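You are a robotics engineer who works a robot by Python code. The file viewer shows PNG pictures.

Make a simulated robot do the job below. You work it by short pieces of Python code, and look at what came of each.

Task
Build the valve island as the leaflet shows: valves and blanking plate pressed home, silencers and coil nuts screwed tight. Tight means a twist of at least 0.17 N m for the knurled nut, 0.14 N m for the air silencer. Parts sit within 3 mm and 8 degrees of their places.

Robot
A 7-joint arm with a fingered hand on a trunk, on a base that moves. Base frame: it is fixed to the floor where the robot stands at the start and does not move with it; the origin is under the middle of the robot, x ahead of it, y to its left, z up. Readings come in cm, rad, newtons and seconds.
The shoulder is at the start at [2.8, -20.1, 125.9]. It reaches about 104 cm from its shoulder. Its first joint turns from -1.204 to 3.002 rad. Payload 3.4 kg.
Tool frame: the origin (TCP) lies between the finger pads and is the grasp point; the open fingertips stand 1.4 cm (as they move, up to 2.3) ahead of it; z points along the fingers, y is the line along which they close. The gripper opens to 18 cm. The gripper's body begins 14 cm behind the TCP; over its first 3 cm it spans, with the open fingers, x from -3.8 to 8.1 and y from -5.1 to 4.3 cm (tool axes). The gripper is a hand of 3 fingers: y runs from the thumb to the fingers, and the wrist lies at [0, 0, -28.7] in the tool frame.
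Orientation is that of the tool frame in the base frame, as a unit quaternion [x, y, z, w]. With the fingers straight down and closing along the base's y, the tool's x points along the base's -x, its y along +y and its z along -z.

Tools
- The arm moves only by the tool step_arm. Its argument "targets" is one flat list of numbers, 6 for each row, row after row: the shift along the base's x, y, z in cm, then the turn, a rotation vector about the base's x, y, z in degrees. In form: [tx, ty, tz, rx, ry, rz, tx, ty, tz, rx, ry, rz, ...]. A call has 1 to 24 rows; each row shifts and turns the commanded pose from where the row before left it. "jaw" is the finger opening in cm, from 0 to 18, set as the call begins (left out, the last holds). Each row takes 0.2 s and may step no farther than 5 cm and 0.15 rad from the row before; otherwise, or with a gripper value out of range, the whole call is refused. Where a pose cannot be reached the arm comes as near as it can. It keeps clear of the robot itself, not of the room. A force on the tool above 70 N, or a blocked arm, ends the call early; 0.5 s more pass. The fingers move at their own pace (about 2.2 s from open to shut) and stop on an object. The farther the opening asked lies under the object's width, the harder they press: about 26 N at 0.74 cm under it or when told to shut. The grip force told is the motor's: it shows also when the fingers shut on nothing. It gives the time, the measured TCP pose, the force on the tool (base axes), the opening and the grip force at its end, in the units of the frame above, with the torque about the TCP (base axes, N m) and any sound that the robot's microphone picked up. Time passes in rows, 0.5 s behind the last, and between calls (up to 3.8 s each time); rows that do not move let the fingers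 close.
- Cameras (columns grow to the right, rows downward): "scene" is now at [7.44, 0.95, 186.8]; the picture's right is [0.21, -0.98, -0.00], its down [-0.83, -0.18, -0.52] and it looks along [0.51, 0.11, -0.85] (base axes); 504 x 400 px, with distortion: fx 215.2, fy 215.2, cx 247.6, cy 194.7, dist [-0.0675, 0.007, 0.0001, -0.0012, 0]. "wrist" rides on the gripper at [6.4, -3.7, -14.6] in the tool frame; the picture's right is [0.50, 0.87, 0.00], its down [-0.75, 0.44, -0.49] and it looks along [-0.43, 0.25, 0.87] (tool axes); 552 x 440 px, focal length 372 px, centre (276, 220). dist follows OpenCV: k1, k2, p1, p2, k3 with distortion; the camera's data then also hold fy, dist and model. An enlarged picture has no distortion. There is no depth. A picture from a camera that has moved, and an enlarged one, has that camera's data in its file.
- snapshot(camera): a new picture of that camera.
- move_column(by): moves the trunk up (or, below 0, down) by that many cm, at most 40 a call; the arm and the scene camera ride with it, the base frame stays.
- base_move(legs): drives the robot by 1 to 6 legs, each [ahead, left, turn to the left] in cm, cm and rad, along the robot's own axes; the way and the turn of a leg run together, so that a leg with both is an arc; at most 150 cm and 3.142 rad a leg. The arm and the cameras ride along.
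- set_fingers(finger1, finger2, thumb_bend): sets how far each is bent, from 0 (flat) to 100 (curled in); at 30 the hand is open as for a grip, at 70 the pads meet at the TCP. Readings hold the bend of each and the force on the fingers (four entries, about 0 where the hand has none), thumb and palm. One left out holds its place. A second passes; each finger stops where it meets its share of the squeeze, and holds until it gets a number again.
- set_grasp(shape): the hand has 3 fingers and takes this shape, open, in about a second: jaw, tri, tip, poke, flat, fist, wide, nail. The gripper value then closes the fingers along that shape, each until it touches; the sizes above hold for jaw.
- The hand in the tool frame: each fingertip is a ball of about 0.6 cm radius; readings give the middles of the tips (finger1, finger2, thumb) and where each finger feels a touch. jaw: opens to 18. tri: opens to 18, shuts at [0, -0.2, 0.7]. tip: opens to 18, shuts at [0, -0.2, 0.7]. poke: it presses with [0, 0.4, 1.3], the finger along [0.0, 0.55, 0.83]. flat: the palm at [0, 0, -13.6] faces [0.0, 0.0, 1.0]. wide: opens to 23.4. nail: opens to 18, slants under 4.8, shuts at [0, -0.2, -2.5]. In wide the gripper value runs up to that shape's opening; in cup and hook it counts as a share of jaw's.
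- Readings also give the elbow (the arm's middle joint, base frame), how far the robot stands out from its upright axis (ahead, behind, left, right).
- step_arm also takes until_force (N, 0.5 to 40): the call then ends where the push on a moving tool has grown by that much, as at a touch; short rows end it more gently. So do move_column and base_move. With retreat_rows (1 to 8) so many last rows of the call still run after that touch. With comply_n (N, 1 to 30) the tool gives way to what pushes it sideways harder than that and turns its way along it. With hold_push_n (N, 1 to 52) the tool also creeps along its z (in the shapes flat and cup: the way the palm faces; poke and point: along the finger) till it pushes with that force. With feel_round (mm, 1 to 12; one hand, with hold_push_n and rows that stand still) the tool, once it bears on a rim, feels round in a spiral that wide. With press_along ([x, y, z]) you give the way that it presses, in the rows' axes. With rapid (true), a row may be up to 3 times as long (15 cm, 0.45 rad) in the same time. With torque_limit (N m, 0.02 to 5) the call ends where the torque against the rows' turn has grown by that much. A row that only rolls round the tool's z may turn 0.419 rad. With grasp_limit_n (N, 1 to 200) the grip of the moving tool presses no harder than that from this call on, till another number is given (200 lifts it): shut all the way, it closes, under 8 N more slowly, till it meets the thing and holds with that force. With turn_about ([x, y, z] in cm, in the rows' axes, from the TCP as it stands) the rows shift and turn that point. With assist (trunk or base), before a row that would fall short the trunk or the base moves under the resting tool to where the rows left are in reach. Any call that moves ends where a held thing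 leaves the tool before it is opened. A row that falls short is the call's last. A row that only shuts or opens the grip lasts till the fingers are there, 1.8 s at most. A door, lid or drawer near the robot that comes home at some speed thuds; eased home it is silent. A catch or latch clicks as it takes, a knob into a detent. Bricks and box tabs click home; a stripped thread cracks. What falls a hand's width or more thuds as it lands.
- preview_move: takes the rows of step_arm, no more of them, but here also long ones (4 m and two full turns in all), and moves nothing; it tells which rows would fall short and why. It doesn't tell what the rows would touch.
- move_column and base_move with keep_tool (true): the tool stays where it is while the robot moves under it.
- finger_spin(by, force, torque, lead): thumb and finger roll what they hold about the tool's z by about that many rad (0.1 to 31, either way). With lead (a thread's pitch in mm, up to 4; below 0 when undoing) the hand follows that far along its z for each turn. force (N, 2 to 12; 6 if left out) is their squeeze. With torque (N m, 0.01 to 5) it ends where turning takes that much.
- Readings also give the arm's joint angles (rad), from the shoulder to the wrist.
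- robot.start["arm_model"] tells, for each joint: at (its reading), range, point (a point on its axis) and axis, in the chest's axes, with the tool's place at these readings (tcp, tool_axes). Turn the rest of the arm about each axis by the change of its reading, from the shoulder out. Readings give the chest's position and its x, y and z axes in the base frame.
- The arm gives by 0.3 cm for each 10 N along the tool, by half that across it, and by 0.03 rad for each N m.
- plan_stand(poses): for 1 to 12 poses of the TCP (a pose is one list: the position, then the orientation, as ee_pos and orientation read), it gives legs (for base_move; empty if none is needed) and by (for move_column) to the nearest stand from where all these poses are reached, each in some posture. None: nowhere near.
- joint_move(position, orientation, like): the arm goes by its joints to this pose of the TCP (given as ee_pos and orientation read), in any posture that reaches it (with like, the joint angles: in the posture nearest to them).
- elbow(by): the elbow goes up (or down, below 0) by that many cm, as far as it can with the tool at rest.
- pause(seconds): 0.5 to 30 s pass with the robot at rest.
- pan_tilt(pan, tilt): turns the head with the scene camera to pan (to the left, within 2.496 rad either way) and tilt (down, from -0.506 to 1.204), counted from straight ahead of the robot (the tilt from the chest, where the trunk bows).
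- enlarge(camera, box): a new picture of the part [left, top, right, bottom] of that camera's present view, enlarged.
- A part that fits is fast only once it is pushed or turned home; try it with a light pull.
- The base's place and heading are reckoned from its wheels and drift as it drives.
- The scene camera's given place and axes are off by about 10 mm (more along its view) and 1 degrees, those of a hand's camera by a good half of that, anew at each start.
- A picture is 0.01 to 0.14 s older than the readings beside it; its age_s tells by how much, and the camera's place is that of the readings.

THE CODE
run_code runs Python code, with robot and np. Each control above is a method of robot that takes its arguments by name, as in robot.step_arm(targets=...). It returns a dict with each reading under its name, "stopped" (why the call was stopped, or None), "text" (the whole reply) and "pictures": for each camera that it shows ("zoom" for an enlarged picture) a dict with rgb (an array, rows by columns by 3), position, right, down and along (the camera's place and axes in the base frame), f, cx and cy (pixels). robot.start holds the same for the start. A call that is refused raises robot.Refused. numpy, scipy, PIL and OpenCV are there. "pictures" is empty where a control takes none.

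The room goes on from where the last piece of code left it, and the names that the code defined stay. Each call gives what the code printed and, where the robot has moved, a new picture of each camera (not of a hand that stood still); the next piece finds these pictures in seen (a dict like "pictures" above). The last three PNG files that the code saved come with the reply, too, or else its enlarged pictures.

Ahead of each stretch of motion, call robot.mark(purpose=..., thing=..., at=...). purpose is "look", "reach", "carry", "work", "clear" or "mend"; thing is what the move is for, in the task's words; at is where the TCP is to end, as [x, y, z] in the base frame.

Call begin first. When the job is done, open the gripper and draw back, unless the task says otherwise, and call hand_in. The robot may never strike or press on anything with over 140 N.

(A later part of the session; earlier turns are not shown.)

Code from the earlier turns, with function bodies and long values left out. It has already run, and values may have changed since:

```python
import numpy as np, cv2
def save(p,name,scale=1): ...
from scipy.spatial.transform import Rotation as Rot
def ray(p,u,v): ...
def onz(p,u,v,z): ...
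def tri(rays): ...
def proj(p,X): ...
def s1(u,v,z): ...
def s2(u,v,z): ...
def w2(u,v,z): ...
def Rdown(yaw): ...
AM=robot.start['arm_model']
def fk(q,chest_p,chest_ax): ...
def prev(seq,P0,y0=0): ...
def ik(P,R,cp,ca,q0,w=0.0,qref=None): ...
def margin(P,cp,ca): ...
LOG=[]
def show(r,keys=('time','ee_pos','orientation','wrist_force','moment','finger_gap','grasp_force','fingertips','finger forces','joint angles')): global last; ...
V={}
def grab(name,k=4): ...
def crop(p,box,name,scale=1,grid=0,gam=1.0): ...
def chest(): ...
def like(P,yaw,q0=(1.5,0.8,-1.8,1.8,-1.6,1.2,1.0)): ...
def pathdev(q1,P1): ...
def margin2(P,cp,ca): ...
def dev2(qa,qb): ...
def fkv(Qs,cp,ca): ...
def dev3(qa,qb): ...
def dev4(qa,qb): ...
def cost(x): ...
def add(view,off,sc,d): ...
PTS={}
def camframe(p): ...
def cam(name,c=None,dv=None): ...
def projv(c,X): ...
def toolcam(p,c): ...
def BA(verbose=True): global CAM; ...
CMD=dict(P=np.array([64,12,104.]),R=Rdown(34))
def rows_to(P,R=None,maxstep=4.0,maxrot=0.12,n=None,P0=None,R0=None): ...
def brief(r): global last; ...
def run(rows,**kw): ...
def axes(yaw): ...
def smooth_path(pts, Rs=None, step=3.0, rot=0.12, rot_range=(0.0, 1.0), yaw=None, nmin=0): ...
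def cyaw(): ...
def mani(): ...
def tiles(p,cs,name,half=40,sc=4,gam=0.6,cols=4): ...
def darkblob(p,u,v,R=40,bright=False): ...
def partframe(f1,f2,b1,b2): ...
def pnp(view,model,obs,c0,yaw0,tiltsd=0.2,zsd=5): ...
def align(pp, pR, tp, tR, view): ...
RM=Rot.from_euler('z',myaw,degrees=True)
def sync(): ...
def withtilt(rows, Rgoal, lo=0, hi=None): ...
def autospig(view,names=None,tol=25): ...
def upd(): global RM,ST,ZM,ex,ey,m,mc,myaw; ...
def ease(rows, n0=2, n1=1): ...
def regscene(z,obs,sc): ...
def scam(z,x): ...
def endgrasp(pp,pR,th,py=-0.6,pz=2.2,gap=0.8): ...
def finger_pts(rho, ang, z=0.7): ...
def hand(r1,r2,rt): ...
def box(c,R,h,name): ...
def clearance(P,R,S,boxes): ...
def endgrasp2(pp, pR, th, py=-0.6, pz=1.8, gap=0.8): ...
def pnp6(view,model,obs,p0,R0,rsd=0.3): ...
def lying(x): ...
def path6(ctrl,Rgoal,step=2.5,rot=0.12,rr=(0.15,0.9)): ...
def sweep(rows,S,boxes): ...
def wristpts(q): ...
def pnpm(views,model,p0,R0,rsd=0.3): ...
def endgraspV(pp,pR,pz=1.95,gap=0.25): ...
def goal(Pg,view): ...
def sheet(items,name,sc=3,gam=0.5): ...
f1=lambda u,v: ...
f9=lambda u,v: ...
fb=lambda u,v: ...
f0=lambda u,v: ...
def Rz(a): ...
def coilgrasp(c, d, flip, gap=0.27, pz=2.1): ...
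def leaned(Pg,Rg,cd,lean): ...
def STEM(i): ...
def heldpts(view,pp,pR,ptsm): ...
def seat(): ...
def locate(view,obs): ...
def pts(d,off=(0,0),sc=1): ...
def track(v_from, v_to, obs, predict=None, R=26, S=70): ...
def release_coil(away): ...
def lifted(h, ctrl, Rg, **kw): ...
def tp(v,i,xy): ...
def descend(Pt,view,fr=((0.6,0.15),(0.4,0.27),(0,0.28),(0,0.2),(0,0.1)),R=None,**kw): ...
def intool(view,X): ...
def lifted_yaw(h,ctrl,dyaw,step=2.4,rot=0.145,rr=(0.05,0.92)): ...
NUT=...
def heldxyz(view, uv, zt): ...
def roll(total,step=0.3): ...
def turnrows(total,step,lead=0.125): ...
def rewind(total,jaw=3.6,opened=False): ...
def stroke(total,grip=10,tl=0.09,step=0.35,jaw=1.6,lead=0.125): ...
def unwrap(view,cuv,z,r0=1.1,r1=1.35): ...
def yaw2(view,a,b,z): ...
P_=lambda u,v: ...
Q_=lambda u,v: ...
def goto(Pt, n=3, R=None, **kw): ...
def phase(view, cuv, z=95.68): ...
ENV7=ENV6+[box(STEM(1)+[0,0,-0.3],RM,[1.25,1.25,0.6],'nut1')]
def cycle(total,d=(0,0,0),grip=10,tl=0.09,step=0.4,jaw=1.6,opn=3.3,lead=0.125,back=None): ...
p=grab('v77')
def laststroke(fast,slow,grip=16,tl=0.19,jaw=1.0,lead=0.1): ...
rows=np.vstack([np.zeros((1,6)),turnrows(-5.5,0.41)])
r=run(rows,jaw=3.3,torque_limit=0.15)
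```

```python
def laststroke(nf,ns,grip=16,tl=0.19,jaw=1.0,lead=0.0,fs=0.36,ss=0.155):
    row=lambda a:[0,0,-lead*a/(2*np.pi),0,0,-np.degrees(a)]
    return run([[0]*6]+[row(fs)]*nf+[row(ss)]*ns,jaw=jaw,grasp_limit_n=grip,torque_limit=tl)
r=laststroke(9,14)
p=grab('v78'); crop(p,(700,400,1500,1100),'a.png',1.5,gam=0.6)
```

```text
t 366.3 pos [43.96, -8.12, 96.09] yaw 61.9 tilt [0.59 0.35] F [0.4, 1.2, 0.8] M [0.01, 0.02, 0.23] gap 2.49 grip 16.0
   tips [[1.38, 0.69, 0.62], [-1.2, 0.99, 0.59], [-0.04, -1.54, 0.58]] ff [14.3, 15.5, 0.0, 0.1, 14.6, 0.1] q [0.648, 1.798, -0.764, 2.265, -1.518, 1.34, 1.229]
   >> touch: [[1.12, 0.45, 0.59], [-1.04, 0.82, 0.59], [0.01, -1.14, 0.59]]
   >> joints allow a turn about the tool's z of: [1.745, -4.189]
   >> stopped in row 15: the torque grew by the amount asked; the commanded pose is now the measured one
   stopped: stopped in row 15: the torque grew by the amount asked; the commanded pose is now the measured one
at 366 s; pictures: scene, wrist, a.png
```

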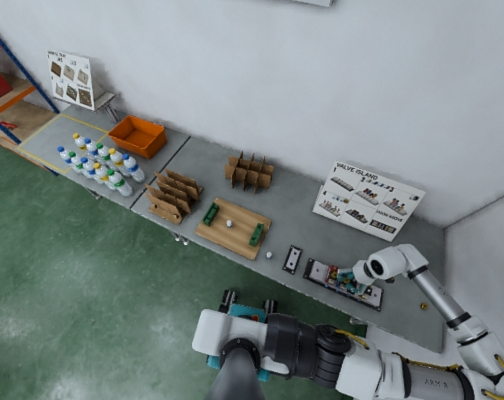

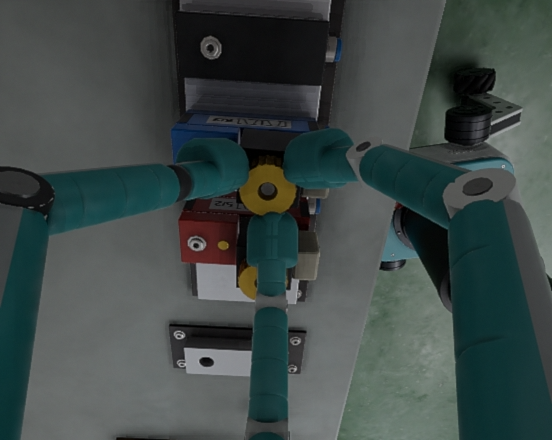

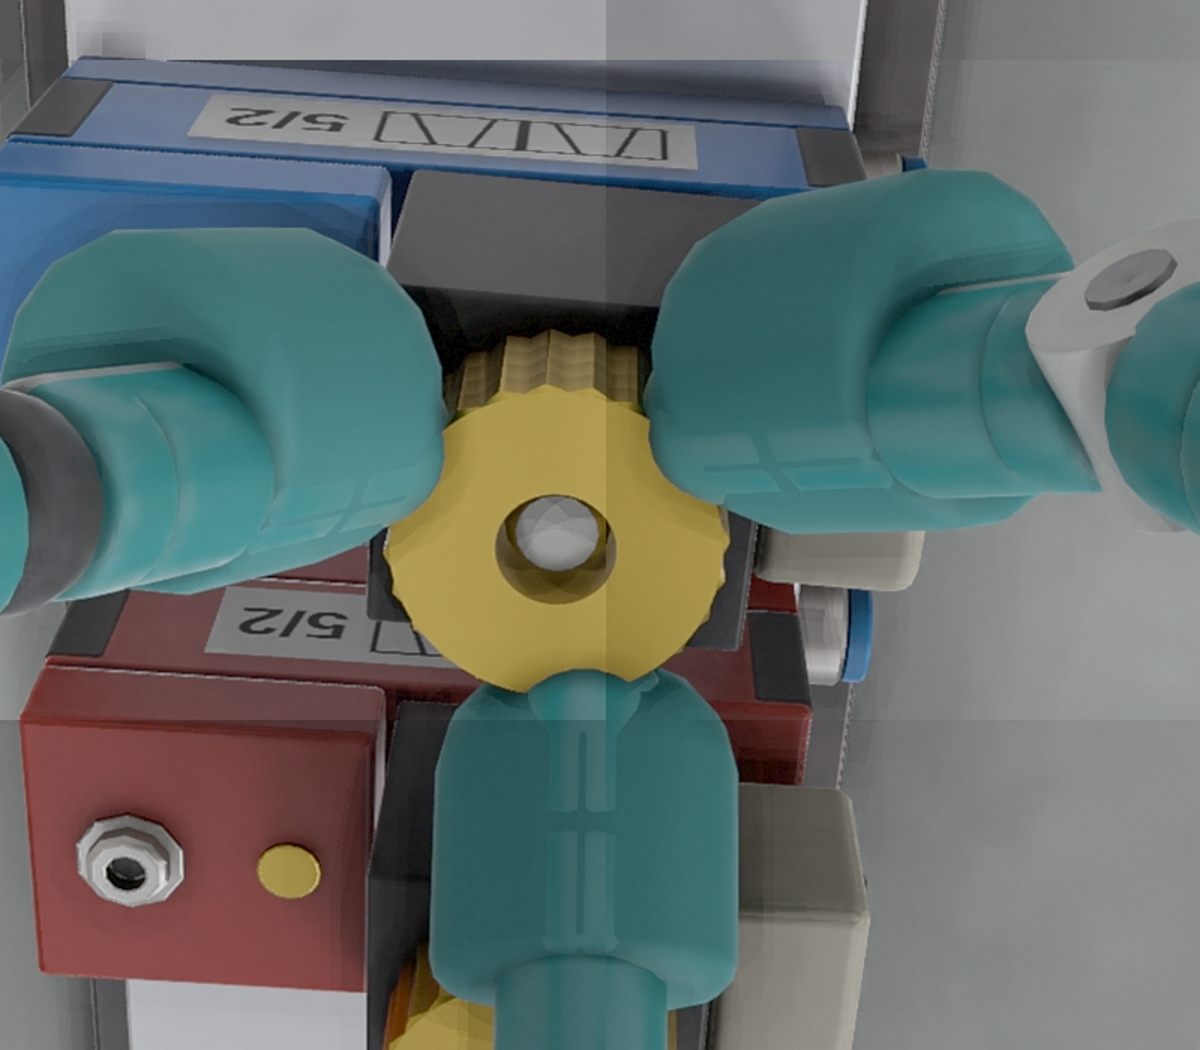

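```python
print(robot.start['arm_model'])
for l in LOG[-75:]:
    if 'stands out' in l and l['ee_pos'][1]<-15: print(l['time'],l['ee_pos'],l['elbow'],l['stands out'],l['joint angles'])
for v in ['v73','v74','v76','v77']:
    u=projv(cam(v),[49.2,-47.3,86.22])[0]; print(v,u)
w=seen['wrist']; print(w['position'])
```

```text
{'at': [1.82841, -0.22288, 1.03236, 2.38674, 0.97913, 1.78093, -0.71925], 'range': [[-1.15192, 2.96706], [-0.40143, 2.56563], [-2.56563, 2.56563], [0.03491, 2.51327], [-2.86234, 2.86234], [-2.00713, 2.00713], [-3.00197, 3.00197]], 'point': [[1.68, -12.16, 0.09], [1.68, -19.65, 0.12], [12.56, -17.09, 3.01], [38.11, -13.8, 11.5], [32.9, -23.61, 15.52], [22.15, -45.71, 20.37], [22.33, -45.75, 14.87]], 'axis': [[-0.0001, -1.0, 0.0035], [0.2573, -0.0034, -0.9663], [0.9425, 0.2218, 0.2501], [0.3303, -0.5029, -0.7987], [-0.6512, -0.734, 0.1928], [0.7513, -0.6594, 0.0276], [0.0313, -0.0061, -0.9995]], 'slides': [False, False, False, False, False, False, False], 'tcp': [23.05, -45.89, -8.34], 'tool_axes': [[-0.9995, 0.0007, -0.0313], [0.0009, 1.0, -0.0061], [0.0313, -0.0061, -0.9995]]}
143.5 [68.21, -17.42, 91.64] [34.11, -29.05, 121.03] [60.2, 27.1, 26.7, 65.1] [1.121, 1.281, -1.08, 1.372, -1.71, 1.571, -0.482]
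145.6 [68.23, -16.95, 87.8] [34.66, -28.63, 120.22] [60.2, 27.1, 26.7, 64.8] [1.063, 1.262, -1.1, 1.354, -1.716, 1.496, -0.48]
146.9 [68.22, -16.95, 87.81] [34.66, -28.63, 120.22] [60.2, 27.1, 26.7, 64.8] [1.063, 1.264, -1.1, 1.354, -1.717, 1.496, -0.48]
162.3 [58.59, -36.8, 91.86] [23.13, -33.39, 127.04] [43.8, 27.3, 26.7, 79.7] [1.021, 1.634, -1.18, 1.276, -1.491, 1.401, 2.36]
164.4 [58.98, -36.82, 87.8] [24.23, -33.52, 125.91] [44.2, 27.3, 26.7, 79.8] [0.969, 1.599, -1.22, 1.241, -1.47, 1.312, 2.34]
165.8 [58.99, -36.84, 87.77] [24.23, -33.52, 125.91] [44.2, 27.3, 26.7, 79.8] [0.969, 1.599, -1.222, 1.241, -1.468, 1.311, 2.339]
169.5 [43.83, -16.73, 99.06] [12.81, -34.05, 131.46] [33.9, 27.3, 26.7, 64.8] [1.15, 1.923, -1.185, 2.129, -1.45, 1.464, 2.016]
170.4 [43.92, -16.9, 98.43] [13.72, -34.06, 131.44] [34.0, 27.3, 26.7, 64.9] [1.138, 1.908, -1.194, 2.107, -1.449, 1.468, 2.005]
173.5 [43.74, -17.0, 94.31] [14.33, -33.96, 131.22] [34.1, 27.2, 26.7, 64.9] [1.091, 1.895, -1.269, 2.105, -1.503, 1.36, 2.011]
174.4 [43.62, -16.93, 94.31] [14.33, -33.96, 131.22] [37.1, 27.2, 26.7, 64.9] [1.089, 1.895, -1.269, 2.105, -1.501, 1.36, 2.011]
317.2 [37.01, -31.47, 89.91] [7.1, -31.73, 138.21] [29.2, 27.3, 26.7, 70.8] [0.913, 2.164, -1.484, 1.929, -1.367, 0.997, -2.166]
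319.5 [36.87, -31.72, 86.48] [8.45, -32.13, 136.78] [29.2, 27.3, 26.7, 71.1] [0.901, 2.117, -1.55, 1.902, -1.395, 0.922, -2.159]
320.9 [36.87, -31.75, 86.47] [8.45, -32.13, 136.78] [29.2, 27.3, 26.7, 71.1] [0.901, 2.117, -1.55, 1.901, -1.395, 0.922, -2.161]
v73 [  75.729 1570.372]
v74 [  57.105 1585.826]
v76 [-1096.839   768.421]
v77 [-1067.992   780.158]
[ 44.11 -15.66 110.59]
at 366 s; pictures: none, as the robot has not moved
```

```python
cc=cam('v70')
print('table corner',onz(cc,1300+345/1.5,1400+392/1.5,85.0),onz(cc,1300+885/1.5,1400+233/1.5,85.0))
print('floor line',onz(cc,500+0/1.1,200+778/1.1,0),onz(cc,500+400/1.1,200+568/1.1,0))
for z in (8,10,12): print('skirt top',z,onz(cc,500+0/1.1,200+873/1.1,z),onz(cc,500+450/1.1,200+642/1.1,z))
w=seen['wrist']
crop(V['v73'],(0,1400,400,1760),'a.png',3,gam=0.7)
crop(V['v44'],(0,100,400,500),'b.png',2.5,gam=0.7)
print(projv(cam('v44'),[49.2,-47.3,86.22]))
crop(V['v44'],(0,900,900,1760),'c.png',1.2,gam=0.7)
```

```text
table corner [ 33.195 -56.043  85.   ] [ 40.741 -56.353  85.   ]
floor line [-34.793 -53.619   0.   ] [  0.874 -54.968   0.   ]
skirt top 8 [-34.411 -57.44    8.   ] [  3.719 -58.689   8.   ]
skirt top 10 [-32.841 -56.781  10.   ] [  4.496 -58.004  10.   ]
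skirt top 12 [-31.27  -56.122  12.   ] [  5.274 -57.319  12.   ]
[[-13.417 284.275]]
at 366 s; pictures: a.png, b.png, c.png
```

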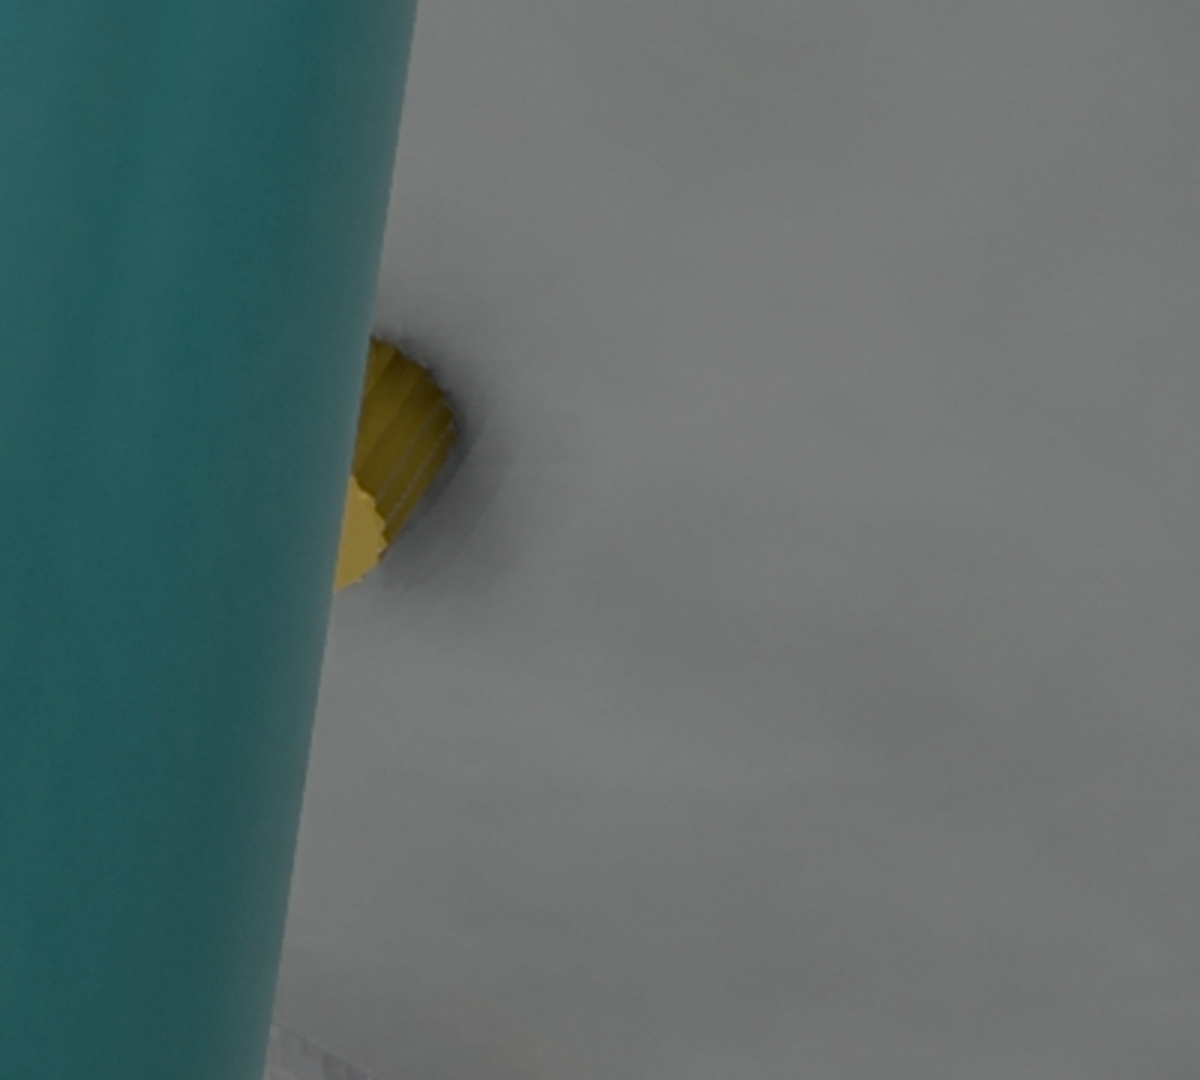

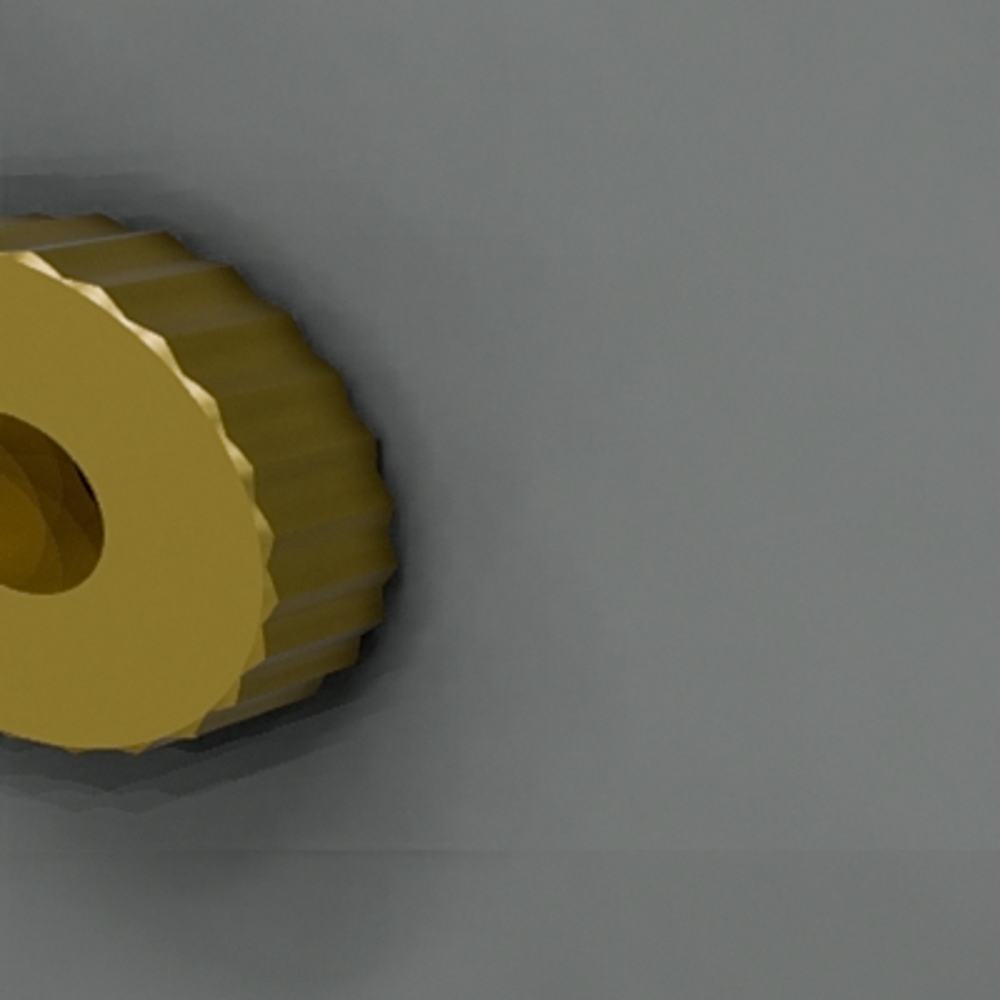

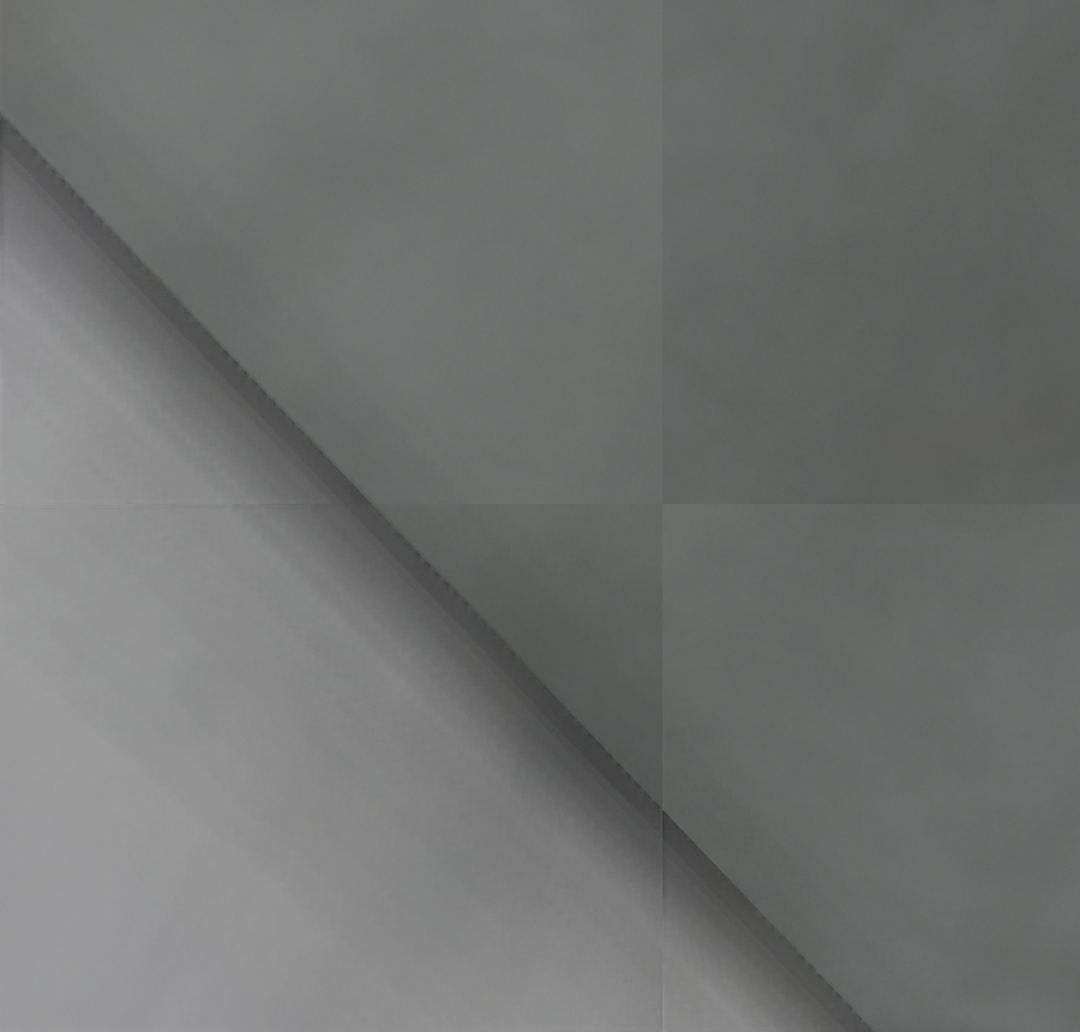

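```python
cc=cam('v44'); PTS['nutC']=onz(cc,10.5,302,86.22); print('nutC',PTS['nutC'])
print('table edge',onz(cc,0,900+113/1.2,85),onz(cc,873/1.2,900+1030/1.2,85))
def frames(q,cp,ca):
    Rm=np.eye(3); t=np.zeros(3); pts_=[]; ax=[]; C=np.array(ca).T
    for i in range(7):
        a=np.array(AM['axis'][i]); p_=np.array(AM['point'][i])
        pts_.append(C@(Rm@p_+t)+cp); ax.append(C@Rm@a)
        Ri=Rot.from_rotvec(a/np.linalg.norm(a)*(q[i]-AM['at'][i])).as_matrix()
        t=Rm@(p_-Ri@p_)+t; Rm=Rm@Ri
    return pts_,ax
def wristblock(q,cp,ca):
    P_s,A=frames(q,cp,ca); W=P_s[5]; f=P_s[4]+A[4]*((W-P_s[4])@A[4]); return W,f,A[4],A[5],P_s[3]
rd=np.array([np.sin(0.194),-np.cos(0.194),0]); B=np.array([8.22,23.43,0])
for l in LOG[-80:]:
    if 'stands out' in l and l['ee_pos'][1]<-30:
        W,f,a5,a6,E=wristblock(l['joint angles'],np.array(l['chest position']),np.array(l['chest axes']))
        print(l['time'],np.round(W,1),np.round(f,1),np.round(a5,2),np.round(a6,2),'r',round(l['stands out'][3]-(f-B)@rd,2),'a5.rd',round(a5@rd,2))
cp,ca=chest()
for q0 in ([0.97,1.75,-1.3,1.25,-1.45,1.25,-1.9],[0.6,1.8,-1.0,1.3,-1.5,1.0,-1.9],[1.1,1.6,-1.1,1.3,-1.5,1.5,-1.9]):
  for tl in (0,6,8,10):
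    R=Rot.from_euler('x',-tl,degrees=True)*Rdown(180)
    q,e=ik(PTS['nutC']+[0,0,0.3],R,cp,ca,np.array(q0),w=0.02)
    W,f,a5,a6,E=wristblock(q,cp,ca); print(tl,np.round(q,2),round(e,3),'elbow',np.round(E,1),'block',np.round(f,1),np.round(a5,2))
```

```text
nutC [ 49.481 -47.185  86.22 ]
table edge [ 57.586 -56.473  85.   ] [ 81.918 -57.146  85.   ]
162.3 [ 58.2 -36.3 120.9] [ 57.1 -42.9 120.9] [ 0.97 -0.16 -0.17] [ 0.16  0.99 -0.  ] r 5.23 a5.rd 0.35
164.4 [ 58.6 -36.3 116.9] [ 57.5 -42.8 116.9] [ 0.95 -0.17 -0.25] [ 0.17  0.98 -0.  ] r 5.28 a5.rd 0.35
165.8 [ 58.6 -36.3 116.8] [ 57.4 -42.8 116.8] [ 0.95 -0.17 -0.26] [ 0.18  0.98 -0.  ] r 5.28 a5.rd 0.35
317.2 [ 37.  -31.2 118.9] [ 36.4 -37.8 118.9] [ 0.83 -0.07 -0.55] [0.09 1.   0.  ] r 5.27 a5.rd 0.23
319.5 [ 36.8 -31.5 115.6] [ 36.3 -38.1 115.6] [ 0.79 -0.06 -0.61] [ 0.08  1.   -0.  ] r 5.33 a5.rd 0.21
320.9 [ 36.8 -31.5 115.6] [ 36.3 -38.1 115.6] [ 0.79 -0.06 -0.61] [ 0.08  1.   -0.  ] r 5.28 a5.rd 0.21
0 [ 0.96  1.75 -1.47  1.12 -1.22  1.15 -2.08] 0.0 elbow [ 18.9 -34.4 128.6] block [ 46.3 -53.  115.2] [ 0.8  -0.44 -0.41]
6 [ 0.94  1.78 -1.43  1.23 -1.37  1.11 -1.94] 0.0 elbow [ 18.2 -34.4 129.4] block [ 47.1 -50.3 115.7] [ 0.84 -0.37 -0.41]
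8 [ 0.94  1.79 -1.42  1.27 -1.42  1.1  -1.89] 0.0 elbow [ 18.1 -34.4 129.6] block [ 47.4 -49.4 115.8] [ 0.85 -0.34 -0.41]
10 [ 0.93  1.79 -1.4   1.3  -1.47  1.09 -1.84] 0.0 elbow [ 18.  -34.4 129.7] block [ 47.7 -48.5 115.9] [ 0.86 -0.31 -0.41]
0 [ 0.61  1.77 -1.25  1.13 -1.1   1.08 -2.11] 0.0 elbow [ 20.  -34.1 130.6] block [ 46.1 -52.9 115.2] [ 0.76 -0.45 -0.47]
6 [ 0.59  1.8  -1.2   1.24 -1.24  1.02 -1.96] 0.0 elbow [ 19.6 -34.  131.8] block [ 46.9 -50.3 115.7] [ 0.79 -0.38 -0.48]
8 [ 0.57  1.81 -1.19  1.27 -1.29  1.01 -1.91] 0.0 elbow [ 19.5 -33.9 132.1] block [ 47.3 -49.4 115.8] [ 0.8  -0.35 -0.49]
10 [ 0.56  1.82 -1.17  1.3  -1.35  1.   -1.86] 0.0 elbow [ 19.5 -33.9 132.3] block [ 47.6 -48.5 115.9] [ 0.81 -0.33 -0.49]
0 [ 1.    1.75 -1.49  1.12 -1.24  1.16 -2.07] 0.0 elbow [ 18.8 -34.4 128.4] block [ 46.3 -53.  115.2] [ 0.8  -0.44 -0.4 ]
6 [ 0.99  1.78 -1.46  1.23 -1.39  1.12 -1.93] 0.0 elbow [ 18.1 -34.4 129.1] block [ 47.1 -50.3 115.7] [ 0.84 -0.36 -0.4 ]
8 [ 0.98  1.78 -1.45  1.26 -1.44  1.11 -1.89] 0.0 elbow [ 18.  -34.4 129.3] block [ 47.4 -49.4 115.8] [ 0.85 -0.34 -0.4 ]
10 [ 0.98  1.79 -1.44  1.3  -1.49  1.1  -1.84] 0.0 elbow [ 17.9 -34.4 129.4] block [ 47.7 -48.5 115.9] [ 0.86 -0.31 -0.4 ]
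at 366 s; pictures: none, as the robot has not moved
```

```python
sync()
Rn=Rot.from_euler('x',-7,degrees=True)*Rdown(180); zt=Rn.apply([0,0,1.])
Pn=PTS['nutC']+[0,0.075,0.43]; Ph=Pn-3.2*zt
P0=CMD['P'].copy()
rows=lifted(1.8,[P0+[0,0,4.5],[46,-17,102],[49,-40,100],Ph-4*zt,Ph],Rn,step=2.8,rot=0.14,rr=(0.03,0.85))
rows=np.vstack([np.zeros((1,6)),rows])
ENV8=ENV7+[box(STEM(2)+[0,0,-0.3],RM,[1.25,1.25,0.6],'nut2')]
print(len(rows),sweep(rows[1:],hand(2.45,2.45,2.45),ENV8))
P=CMD['P'].copy();R=CMD['R'];q=np.array(last['joint angles']);out=[]
for w_ in rows:
    P=P+w_[:3];R=Rot.from_rotvec(np.radians(w_[3:]))*R; q,e=ik(P,R,cp,ca,q,w=0.02); out.append((round(wristblock(q,cp,ca)[1][1]-5.3,1),round(q[6],2)))
print(out)
print(robot.preview_move(targets=[float(x) for x in rows.ravel()])['text'])
```

```text
22 {'manifold': (8.64, 'th', 11), 'blank': (7.32, 'f1', 2), 'holder': (21.32, 'f2', 2), 'yellow': (2.84, 'f2', 7), 'bstem': (2.3, 'f2', 2), 'bblock': (5.26, 'th', 2), 'rstem': (3.47, 'f2', 2), 'rblock': (5.66, 'f2', 2), 'coil1': (3.83, 'f2', 2), 'coil2': (3.3, 'f2', 2), 'coil4': (3.96, 'f2', 7), 'nut1': (2.81, 'f2', 2), 'nut2': (2.0, 'f2', 2)}
[(np.float64(-18.6), np.float64(1.21)), (np.float64(-18.6), np.float64(1.21)), (np.float64(-18.6), np.float64(1.21)), (np.float64(-20.6), np.float64(1.06)), (np.float64(-23.0), np.float64(0.84)), (np.float64(-25.3), np.float64(0.63)), (np.float64(-27.6), np.float64(0.43)), (np.float64(-29.8), np.float64(0.22)), (np.float64(-32.0), np.float64(0.03)), (np.float64(-34.1), np.float64(-0.17)), (np.float64(-36.2), np.float64(-0.36)), (np.float64(-38.2), np.float64(-0.55)), (np.float64(-40.2), np.float64(-0.74)), (np.float64(-42.2), np.float64(-0.93)), (np.float64(-44.2), np.float64(-1.12)), (np.float64(-46.1), np.float64(-1.3)), (np.float64(-48.0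), np.float64(-1.49)), (np.float64(-49.8), np.float64(-1.67)), (np.float64(-51.8), np.float64(-1.81)), (np.float64(-53.7), np.float64(-1.87)), (np.float64(-54.4), np.float64(-1.89)), (np.float64(-54.7), np.float64(-1.9))]
every row is in reach
fingertips at the last pose, as now bent (base frame): [[51.1, -47.4, 89.4], [48.5, -47.8, 89.4], [49.7, -45.3, 89.1]]
at 366 s; pictures: scene, wrist
```

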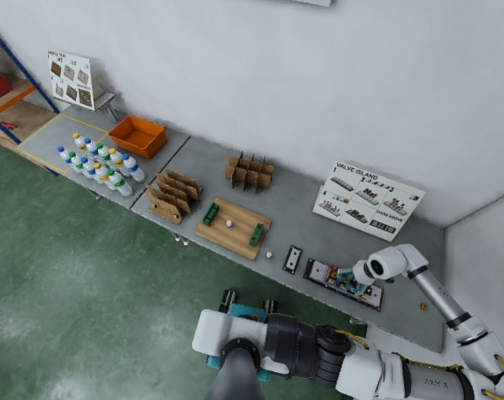

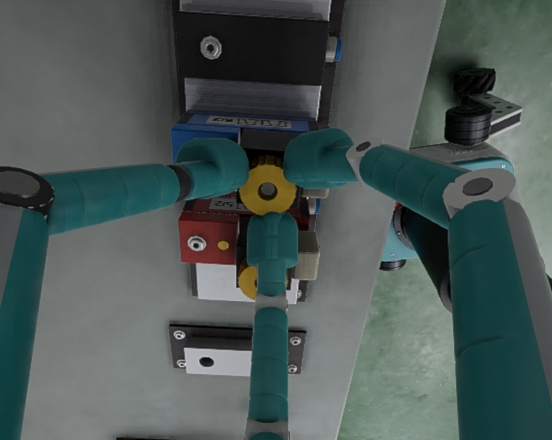

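```python
robot.mark(purpose='reach',thing='third knurled nut',at=[float(x) for x in Pn])
r=run(rows,jaw=3.7)
W,f,a5,a6,E=wristblock(r['joint angles'],*chest()); print(r['elbow'],r['stands out'],'outermost y',f[1]-5.3)
p=grab('v79'); crop(p,(500,200,1600,1200),'a.png',1.1,gam=0.7)
print((projv(cam('v79'),PTS['nutC'])[0]-[500,200])*1.1)
```

```text
t 372.0 pos [49.58, -46.76, 89.83] yaw 179.9 tilt [-0.12 -6.75] F [-0.4, -0.6, 0.6] M [0.02, -0.02, -0.03] gap 3.73 grip 0.0
   tips [[2.09, 1.16, 0.67], [-2.07, 1.34, 0.75], [-0.03, -2.51, 0.63]] ff [0.0, 0.0, 0.0, 0.0, 0.0, 0.0] q [0.777, 1.848, -1.244, 1.314, -1.358, 1.133, -1.892]
   >> joints allow a turn about the tool's z of: [4.887, -1.047]
[17.52, -33.93, 132.27] [37.2, 27.3, 26.7, 84.3] outermost y -54.542802954207076
[642.802 515.833]
at 372 s; pictures: scene, wrist, a.png
```

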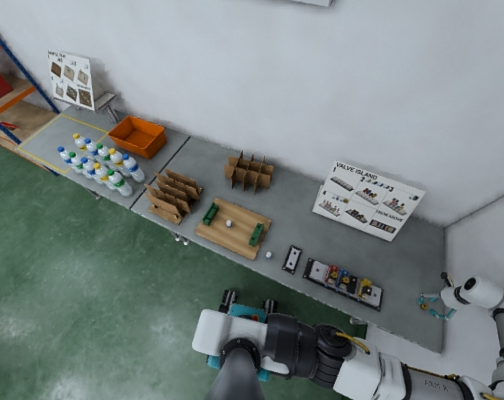

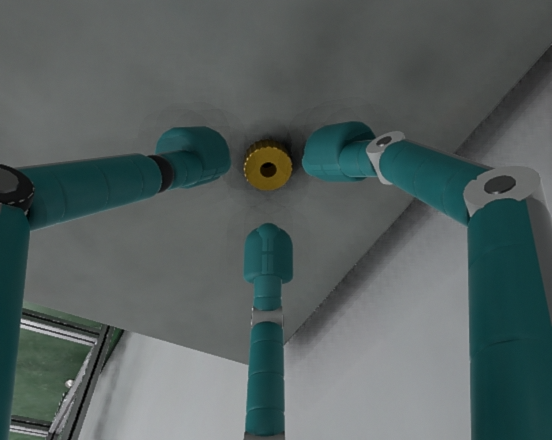

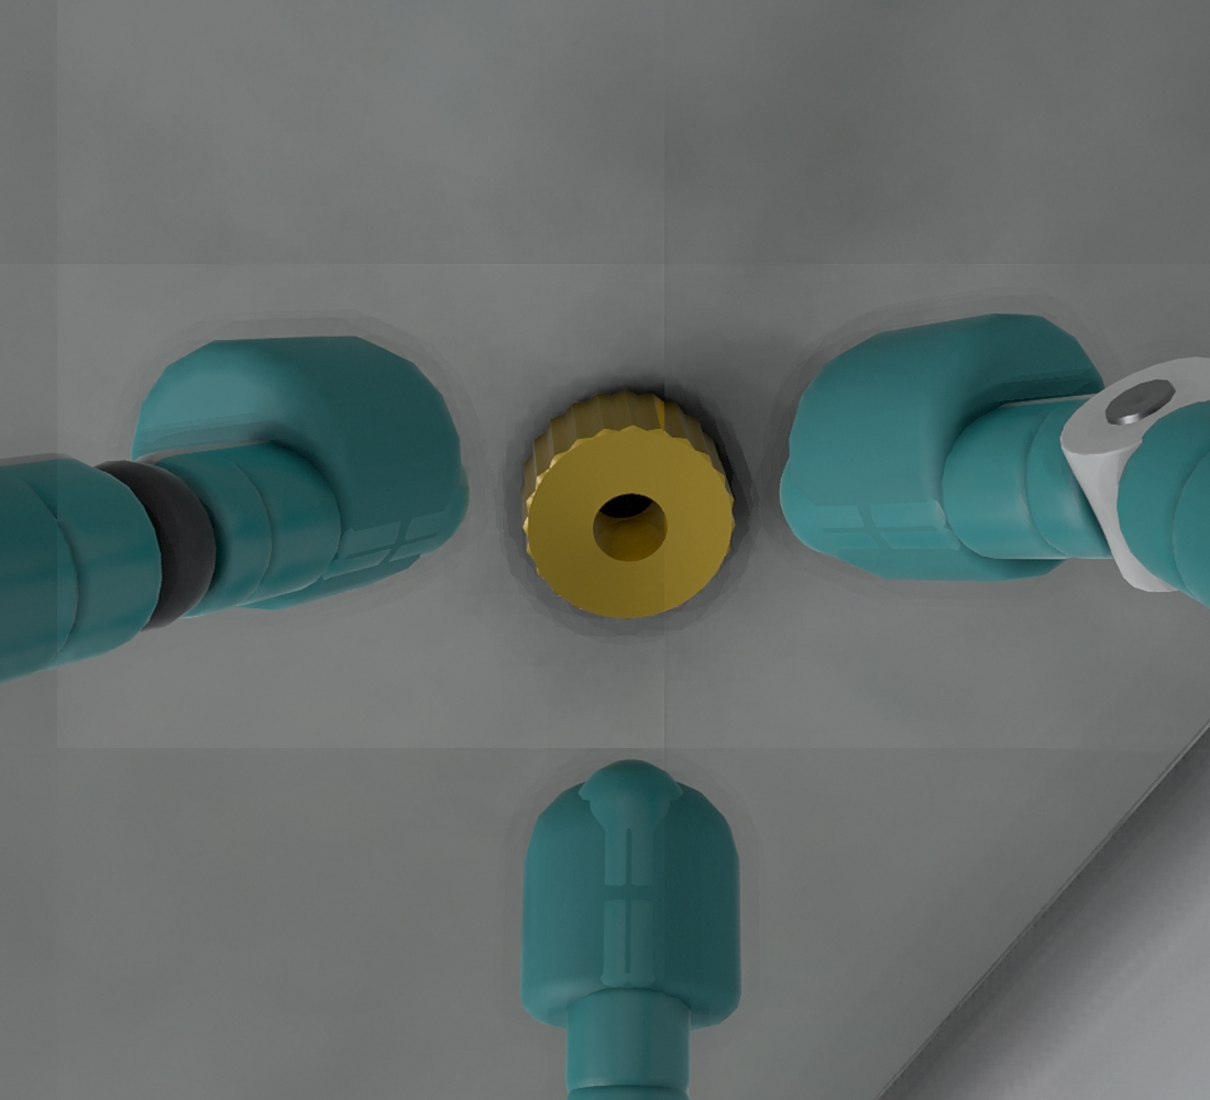

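```python
c=onz(cam('v79'),500+630/1.1,200+527.5/1.1,86.22); print(c)
r=descend(np.array([c[0]+0.03,c[1]+0.07,86.6]),'v79',fr=((0.4,0.15),(0.4,0.27),(0.2,0.28),(0,0.18),(0,0.08),(0,0.04)),until_force=3)
if r['ee_pos'][2]<86.85:
    r=run([[0]*6]*2,jaw=1.6,grasp_limit_n=4)
p=grab('v80'); crop(p,(700,400,1500,1100),'a.png',1.5,gam=0.7)
```

```text
[ 49.283 -47.125  86.22 ]
t 374.0 pos [49.31, -47.07, 86.73] yaw 179.8 tilt [-0.01 -6.75] F [0.1, -0.1, 0.8] M [0.03, 0.01, 0.01] gap 3.73 grip 0.0
   tips [[2.09, 1.16, 0.67], [-2.07, 1.34, 0.75], [-0.03, -2.51, 0.63]] ff [0.0, 0.0, 0.1, 0.0, 1.2, 0.1] q [0.757, 1.819, -1.302, 1.292, -1.339, 1.059, -1.901]
   >> touch: [-, -, [0.0, -2.61, 1.38]]
   >> joints allow a turn about the tool's z of: [4.887, -1.047]
t 375.2 pos [49.25, -47.08, 86.5] yaw 179.8 tilt [-0.01 -6.75] F [0.1, -0.1, 0.2] M [0.0, 0.02, 0.02] gap 2.28 grip 3.0
   tips [[1.6, 0.89, 0.63], [-1.46, 0.91, 0.7], [0.02, -1.63, 0.69]] ff [2.4, 2.6, 0.0, 0.0, 2.2, 0.0] q [0.757, 1.817, -1.304, 1.29, -1.339, 1.058, -1.901]
   >> mean force: [-0.1, 0.01, 0.62]
   >> touch: [[1.19, 0.59, 0.74], [-1.07, 0.68, 0.74], [-0.07, -1.08, 0.69]]
   >> joints allow a turn about the tool's z of: [4.887, -1.047]
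at 375 s; pictures: scene, wrist, a.png
```

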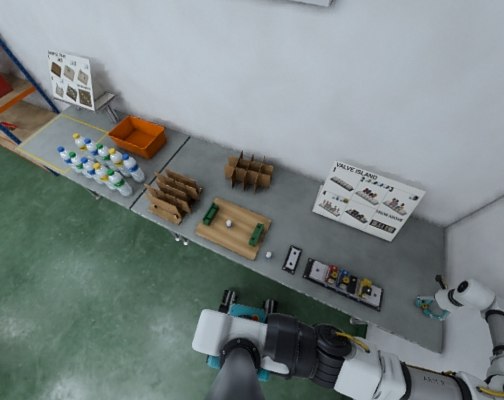

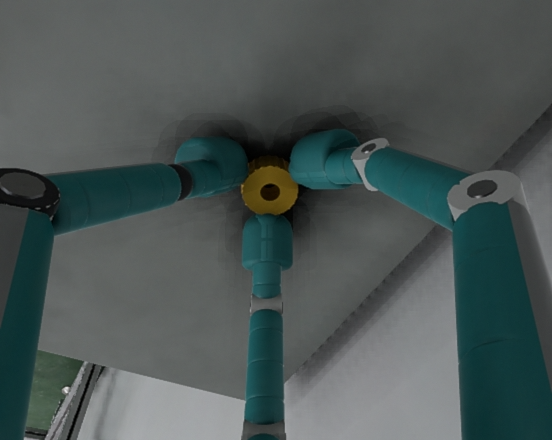

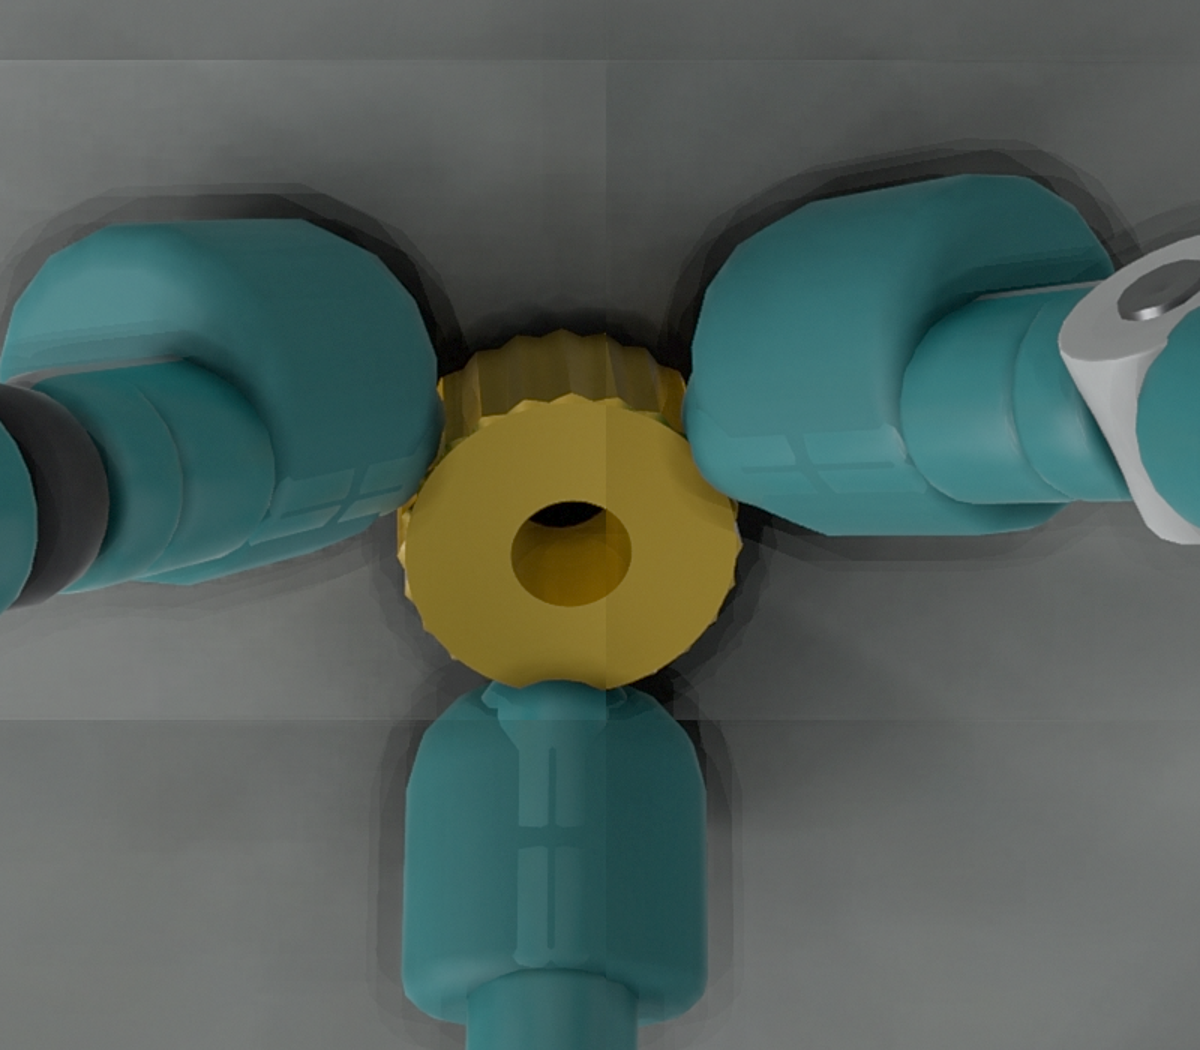

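```python
sync(); Rv=Rdown(180)
robot.mark(purpose='carry',thing='third knurled nut',at=[49.25,-43.1,86.35])
rv=np.degrees((Rv*CMD['R'].inv()).as_rotvec())
fr=[0.08,0.17,0.25,0.25,0.17,0.08]
r=run([np.r_[0,4.0*a,-0.17*a,rv*a] for a in fr]+[np.zeros(6)],hold_push_n=2,press_along=[0,0,-1])
if not r['stopped']:
    r=run([[0]*6]*2,jaw=1.6,grasp_limit_n=10)
p=grab('v81'); crop(p,(700,400,1500,1100),'a.png',1.5,gam=0.7)
```

```text
t 376.9 pos [49.49, -43.14, 86.46] yaw -179.9 tilt [ 0.12 -0.46] F [-0.3, -0.8, 2.6] M [-0.03, -0.03, -0.01] gap 2.26 grip 3.8
   tips [[1.61, 0.98, 0.74], [-1.39, 0.9, 0.77], [0.01, -1.46, 0.64]] ff [3.7, 3.6, 0.1, 0.1, 2.4, 0.0] q [0.77, 1.822, -1.326, 1.321, -1.229, 1.079, -1.941]
   >> touch: [[1.19, 0.75, 0.72], [-0.95, 0.71, 0.7], [-0.06, -1.01, 0.72]]
   >> joints allow a turn about the tool's z of: [5.061, -1.047]
   stopped: None
t 377.7 pos [49.47, -43.1, 86.45] yaw -179.8 tilt [ 0.   -0.34] F [-0.1, -0.4, 1.4] M [-0.03, -0.01, 0.03] gap 2.31 grip 6.8
   tips [[1.55, 0.89, 0.72], [-1.39, 0.85, 0.66], [-0.03, -1.52, 0.62]] ff [6.4, 6.5, 0.0, 0.0, 5.8, 0.1] q [0.77, 1.822, -1.328, 1.321, -1.227, 1.079, -1.943]
   >> mean force: [0.14, -0.66, 1.86]
   >> touch: [[1.29, 0.73, 0.73], [-0.98, 0.72, 0.59], [0.04, -1.04, 0.6]]
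   >> joints allow a turn about the tool's z of: [5.061, -1.047]
at 378 s; pictures: scene, wrist, a.png
```

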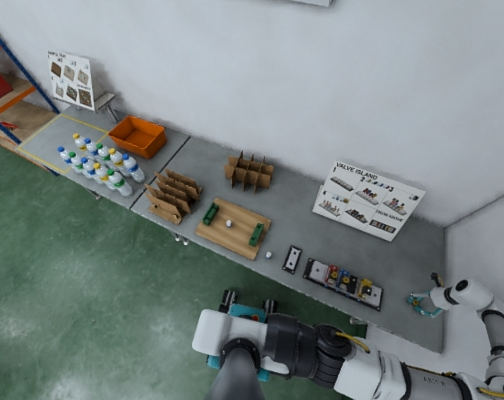

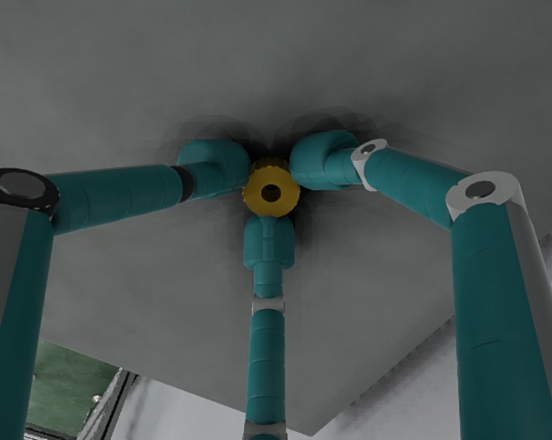

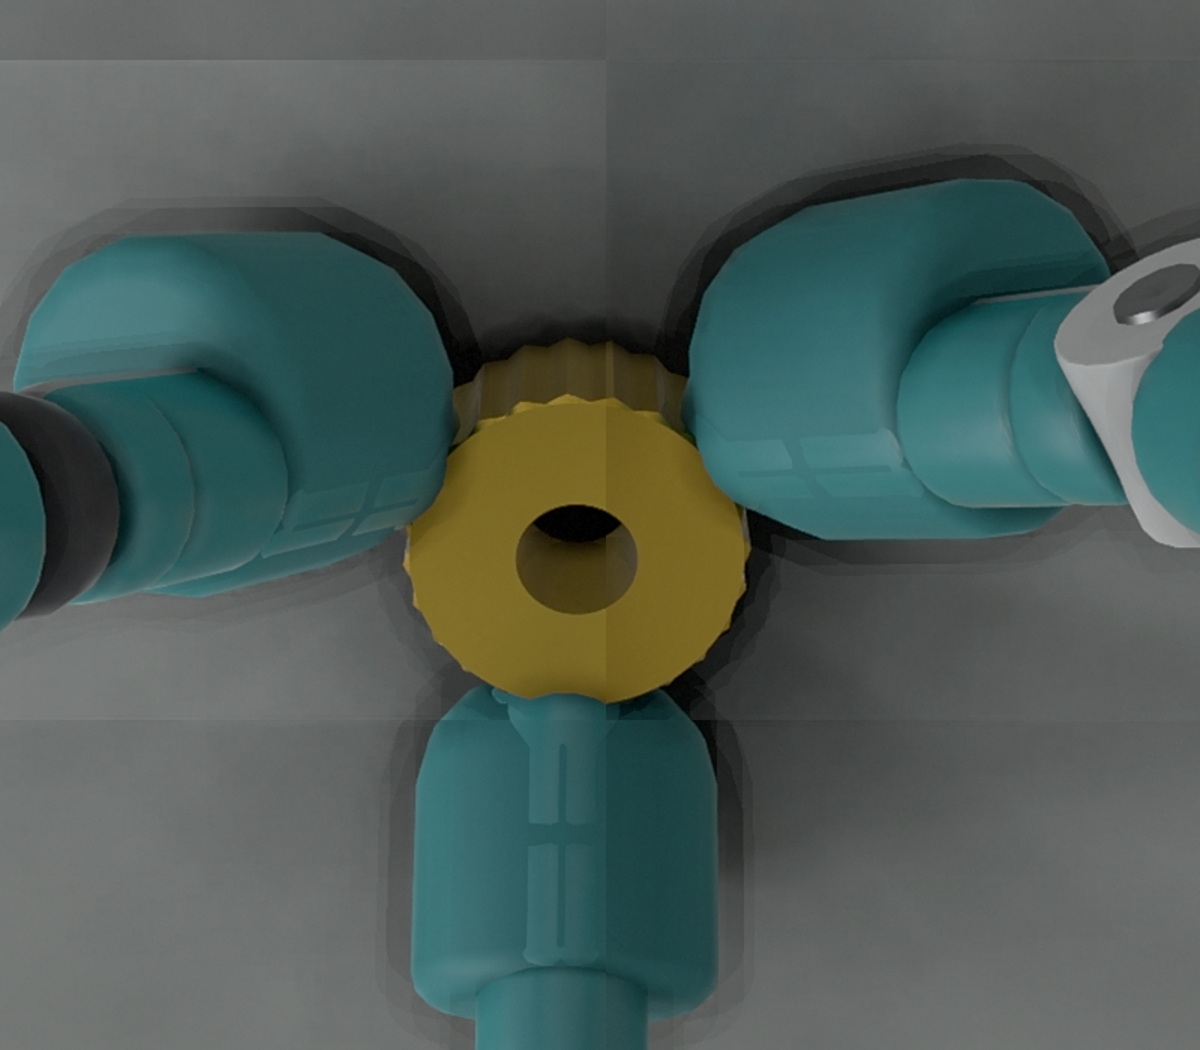

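```python
nuv=P_(576.5,559.5); c=onz(cam('v81'),*nuv,86.22); nt=intool('v81',c); print(nt)
sync()
dy=272-(cyaw()%360)
Rg=Rz(dy)*CMD['R']; Pg=STEM(4)+[0,0,0.45+1.2]-Rg.apply(nt); print(Pg,dy)
P0=CMD['P'].copy()
rows=lifted_yaw(1.2,[P0+[0,1,10],[47,-34,101.5],[44,-20,101.5],Pg+[0,0,2.5],Pg],dy,step=2.6)
sw=sweep(rows,hand(1.85,1.85,1.85)+NUT,ENV8); print(len(rows),sw)
t=robot.preview_move(targets=[float(x) for x in rows.ravel()])['text']; print(t)
if t.startswith('every row') and min(v[0] for v in sw.values())>0.1:
    robot.mark(purpose='carry',thing='third knurled nut',at=[float(x) for x in Pg])
    r=run(rows)
    p=grab('v82'); crop(p,(1020,710,1140,830),'a.png',8,gam=0.5); crop(p,(400,100,1800,1300),'b.png',1,gam=0.7)
    for k in ['Bscrew','Bbtn','Bb1','Bf2','Kk_screw','Yscrew','Ybtn','Yb1','Yb2','Yf2','holeR','cRB','scRB']:
        print(k,np.round(projv(cam('v82'),PTS[k])[0]-[400,100]))
```

```text
[0.035 0.155 0.231]
[ 43.599 -18.072  97.311] 91.77081925013744
16 {'manifold': (6.92, 'th', 15), 'blank': (5.31, 'f1', 15), 'holder': (28.36, 'f1', 15), 'yellow': (0.0, 'th', 15), 'bstem': (5.73, 'f1', 15), 'bblock': (6.27, 'f1', 15), 'rstem': (10.49, 'f1', 15), 'rblock': (10.44, 'f1', 15), 'coil1': (9.83, 'f1', 15), 'coil2': (5.27, 'f1', 15), 'coil4': (1.11, 'th', 15), 'nut1': (9.61, 'f1', 15), 'nut2': (4.85, 'f1', 15)}
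every row is in reach
fingertips at the last pose, as now bent (base frame): [[44.4, -16.5, 96.6], [44.5, -19.4, 96.7], [42.0, -18.1, 96.7]]
at 378 s; pictures: scene, wrist
```

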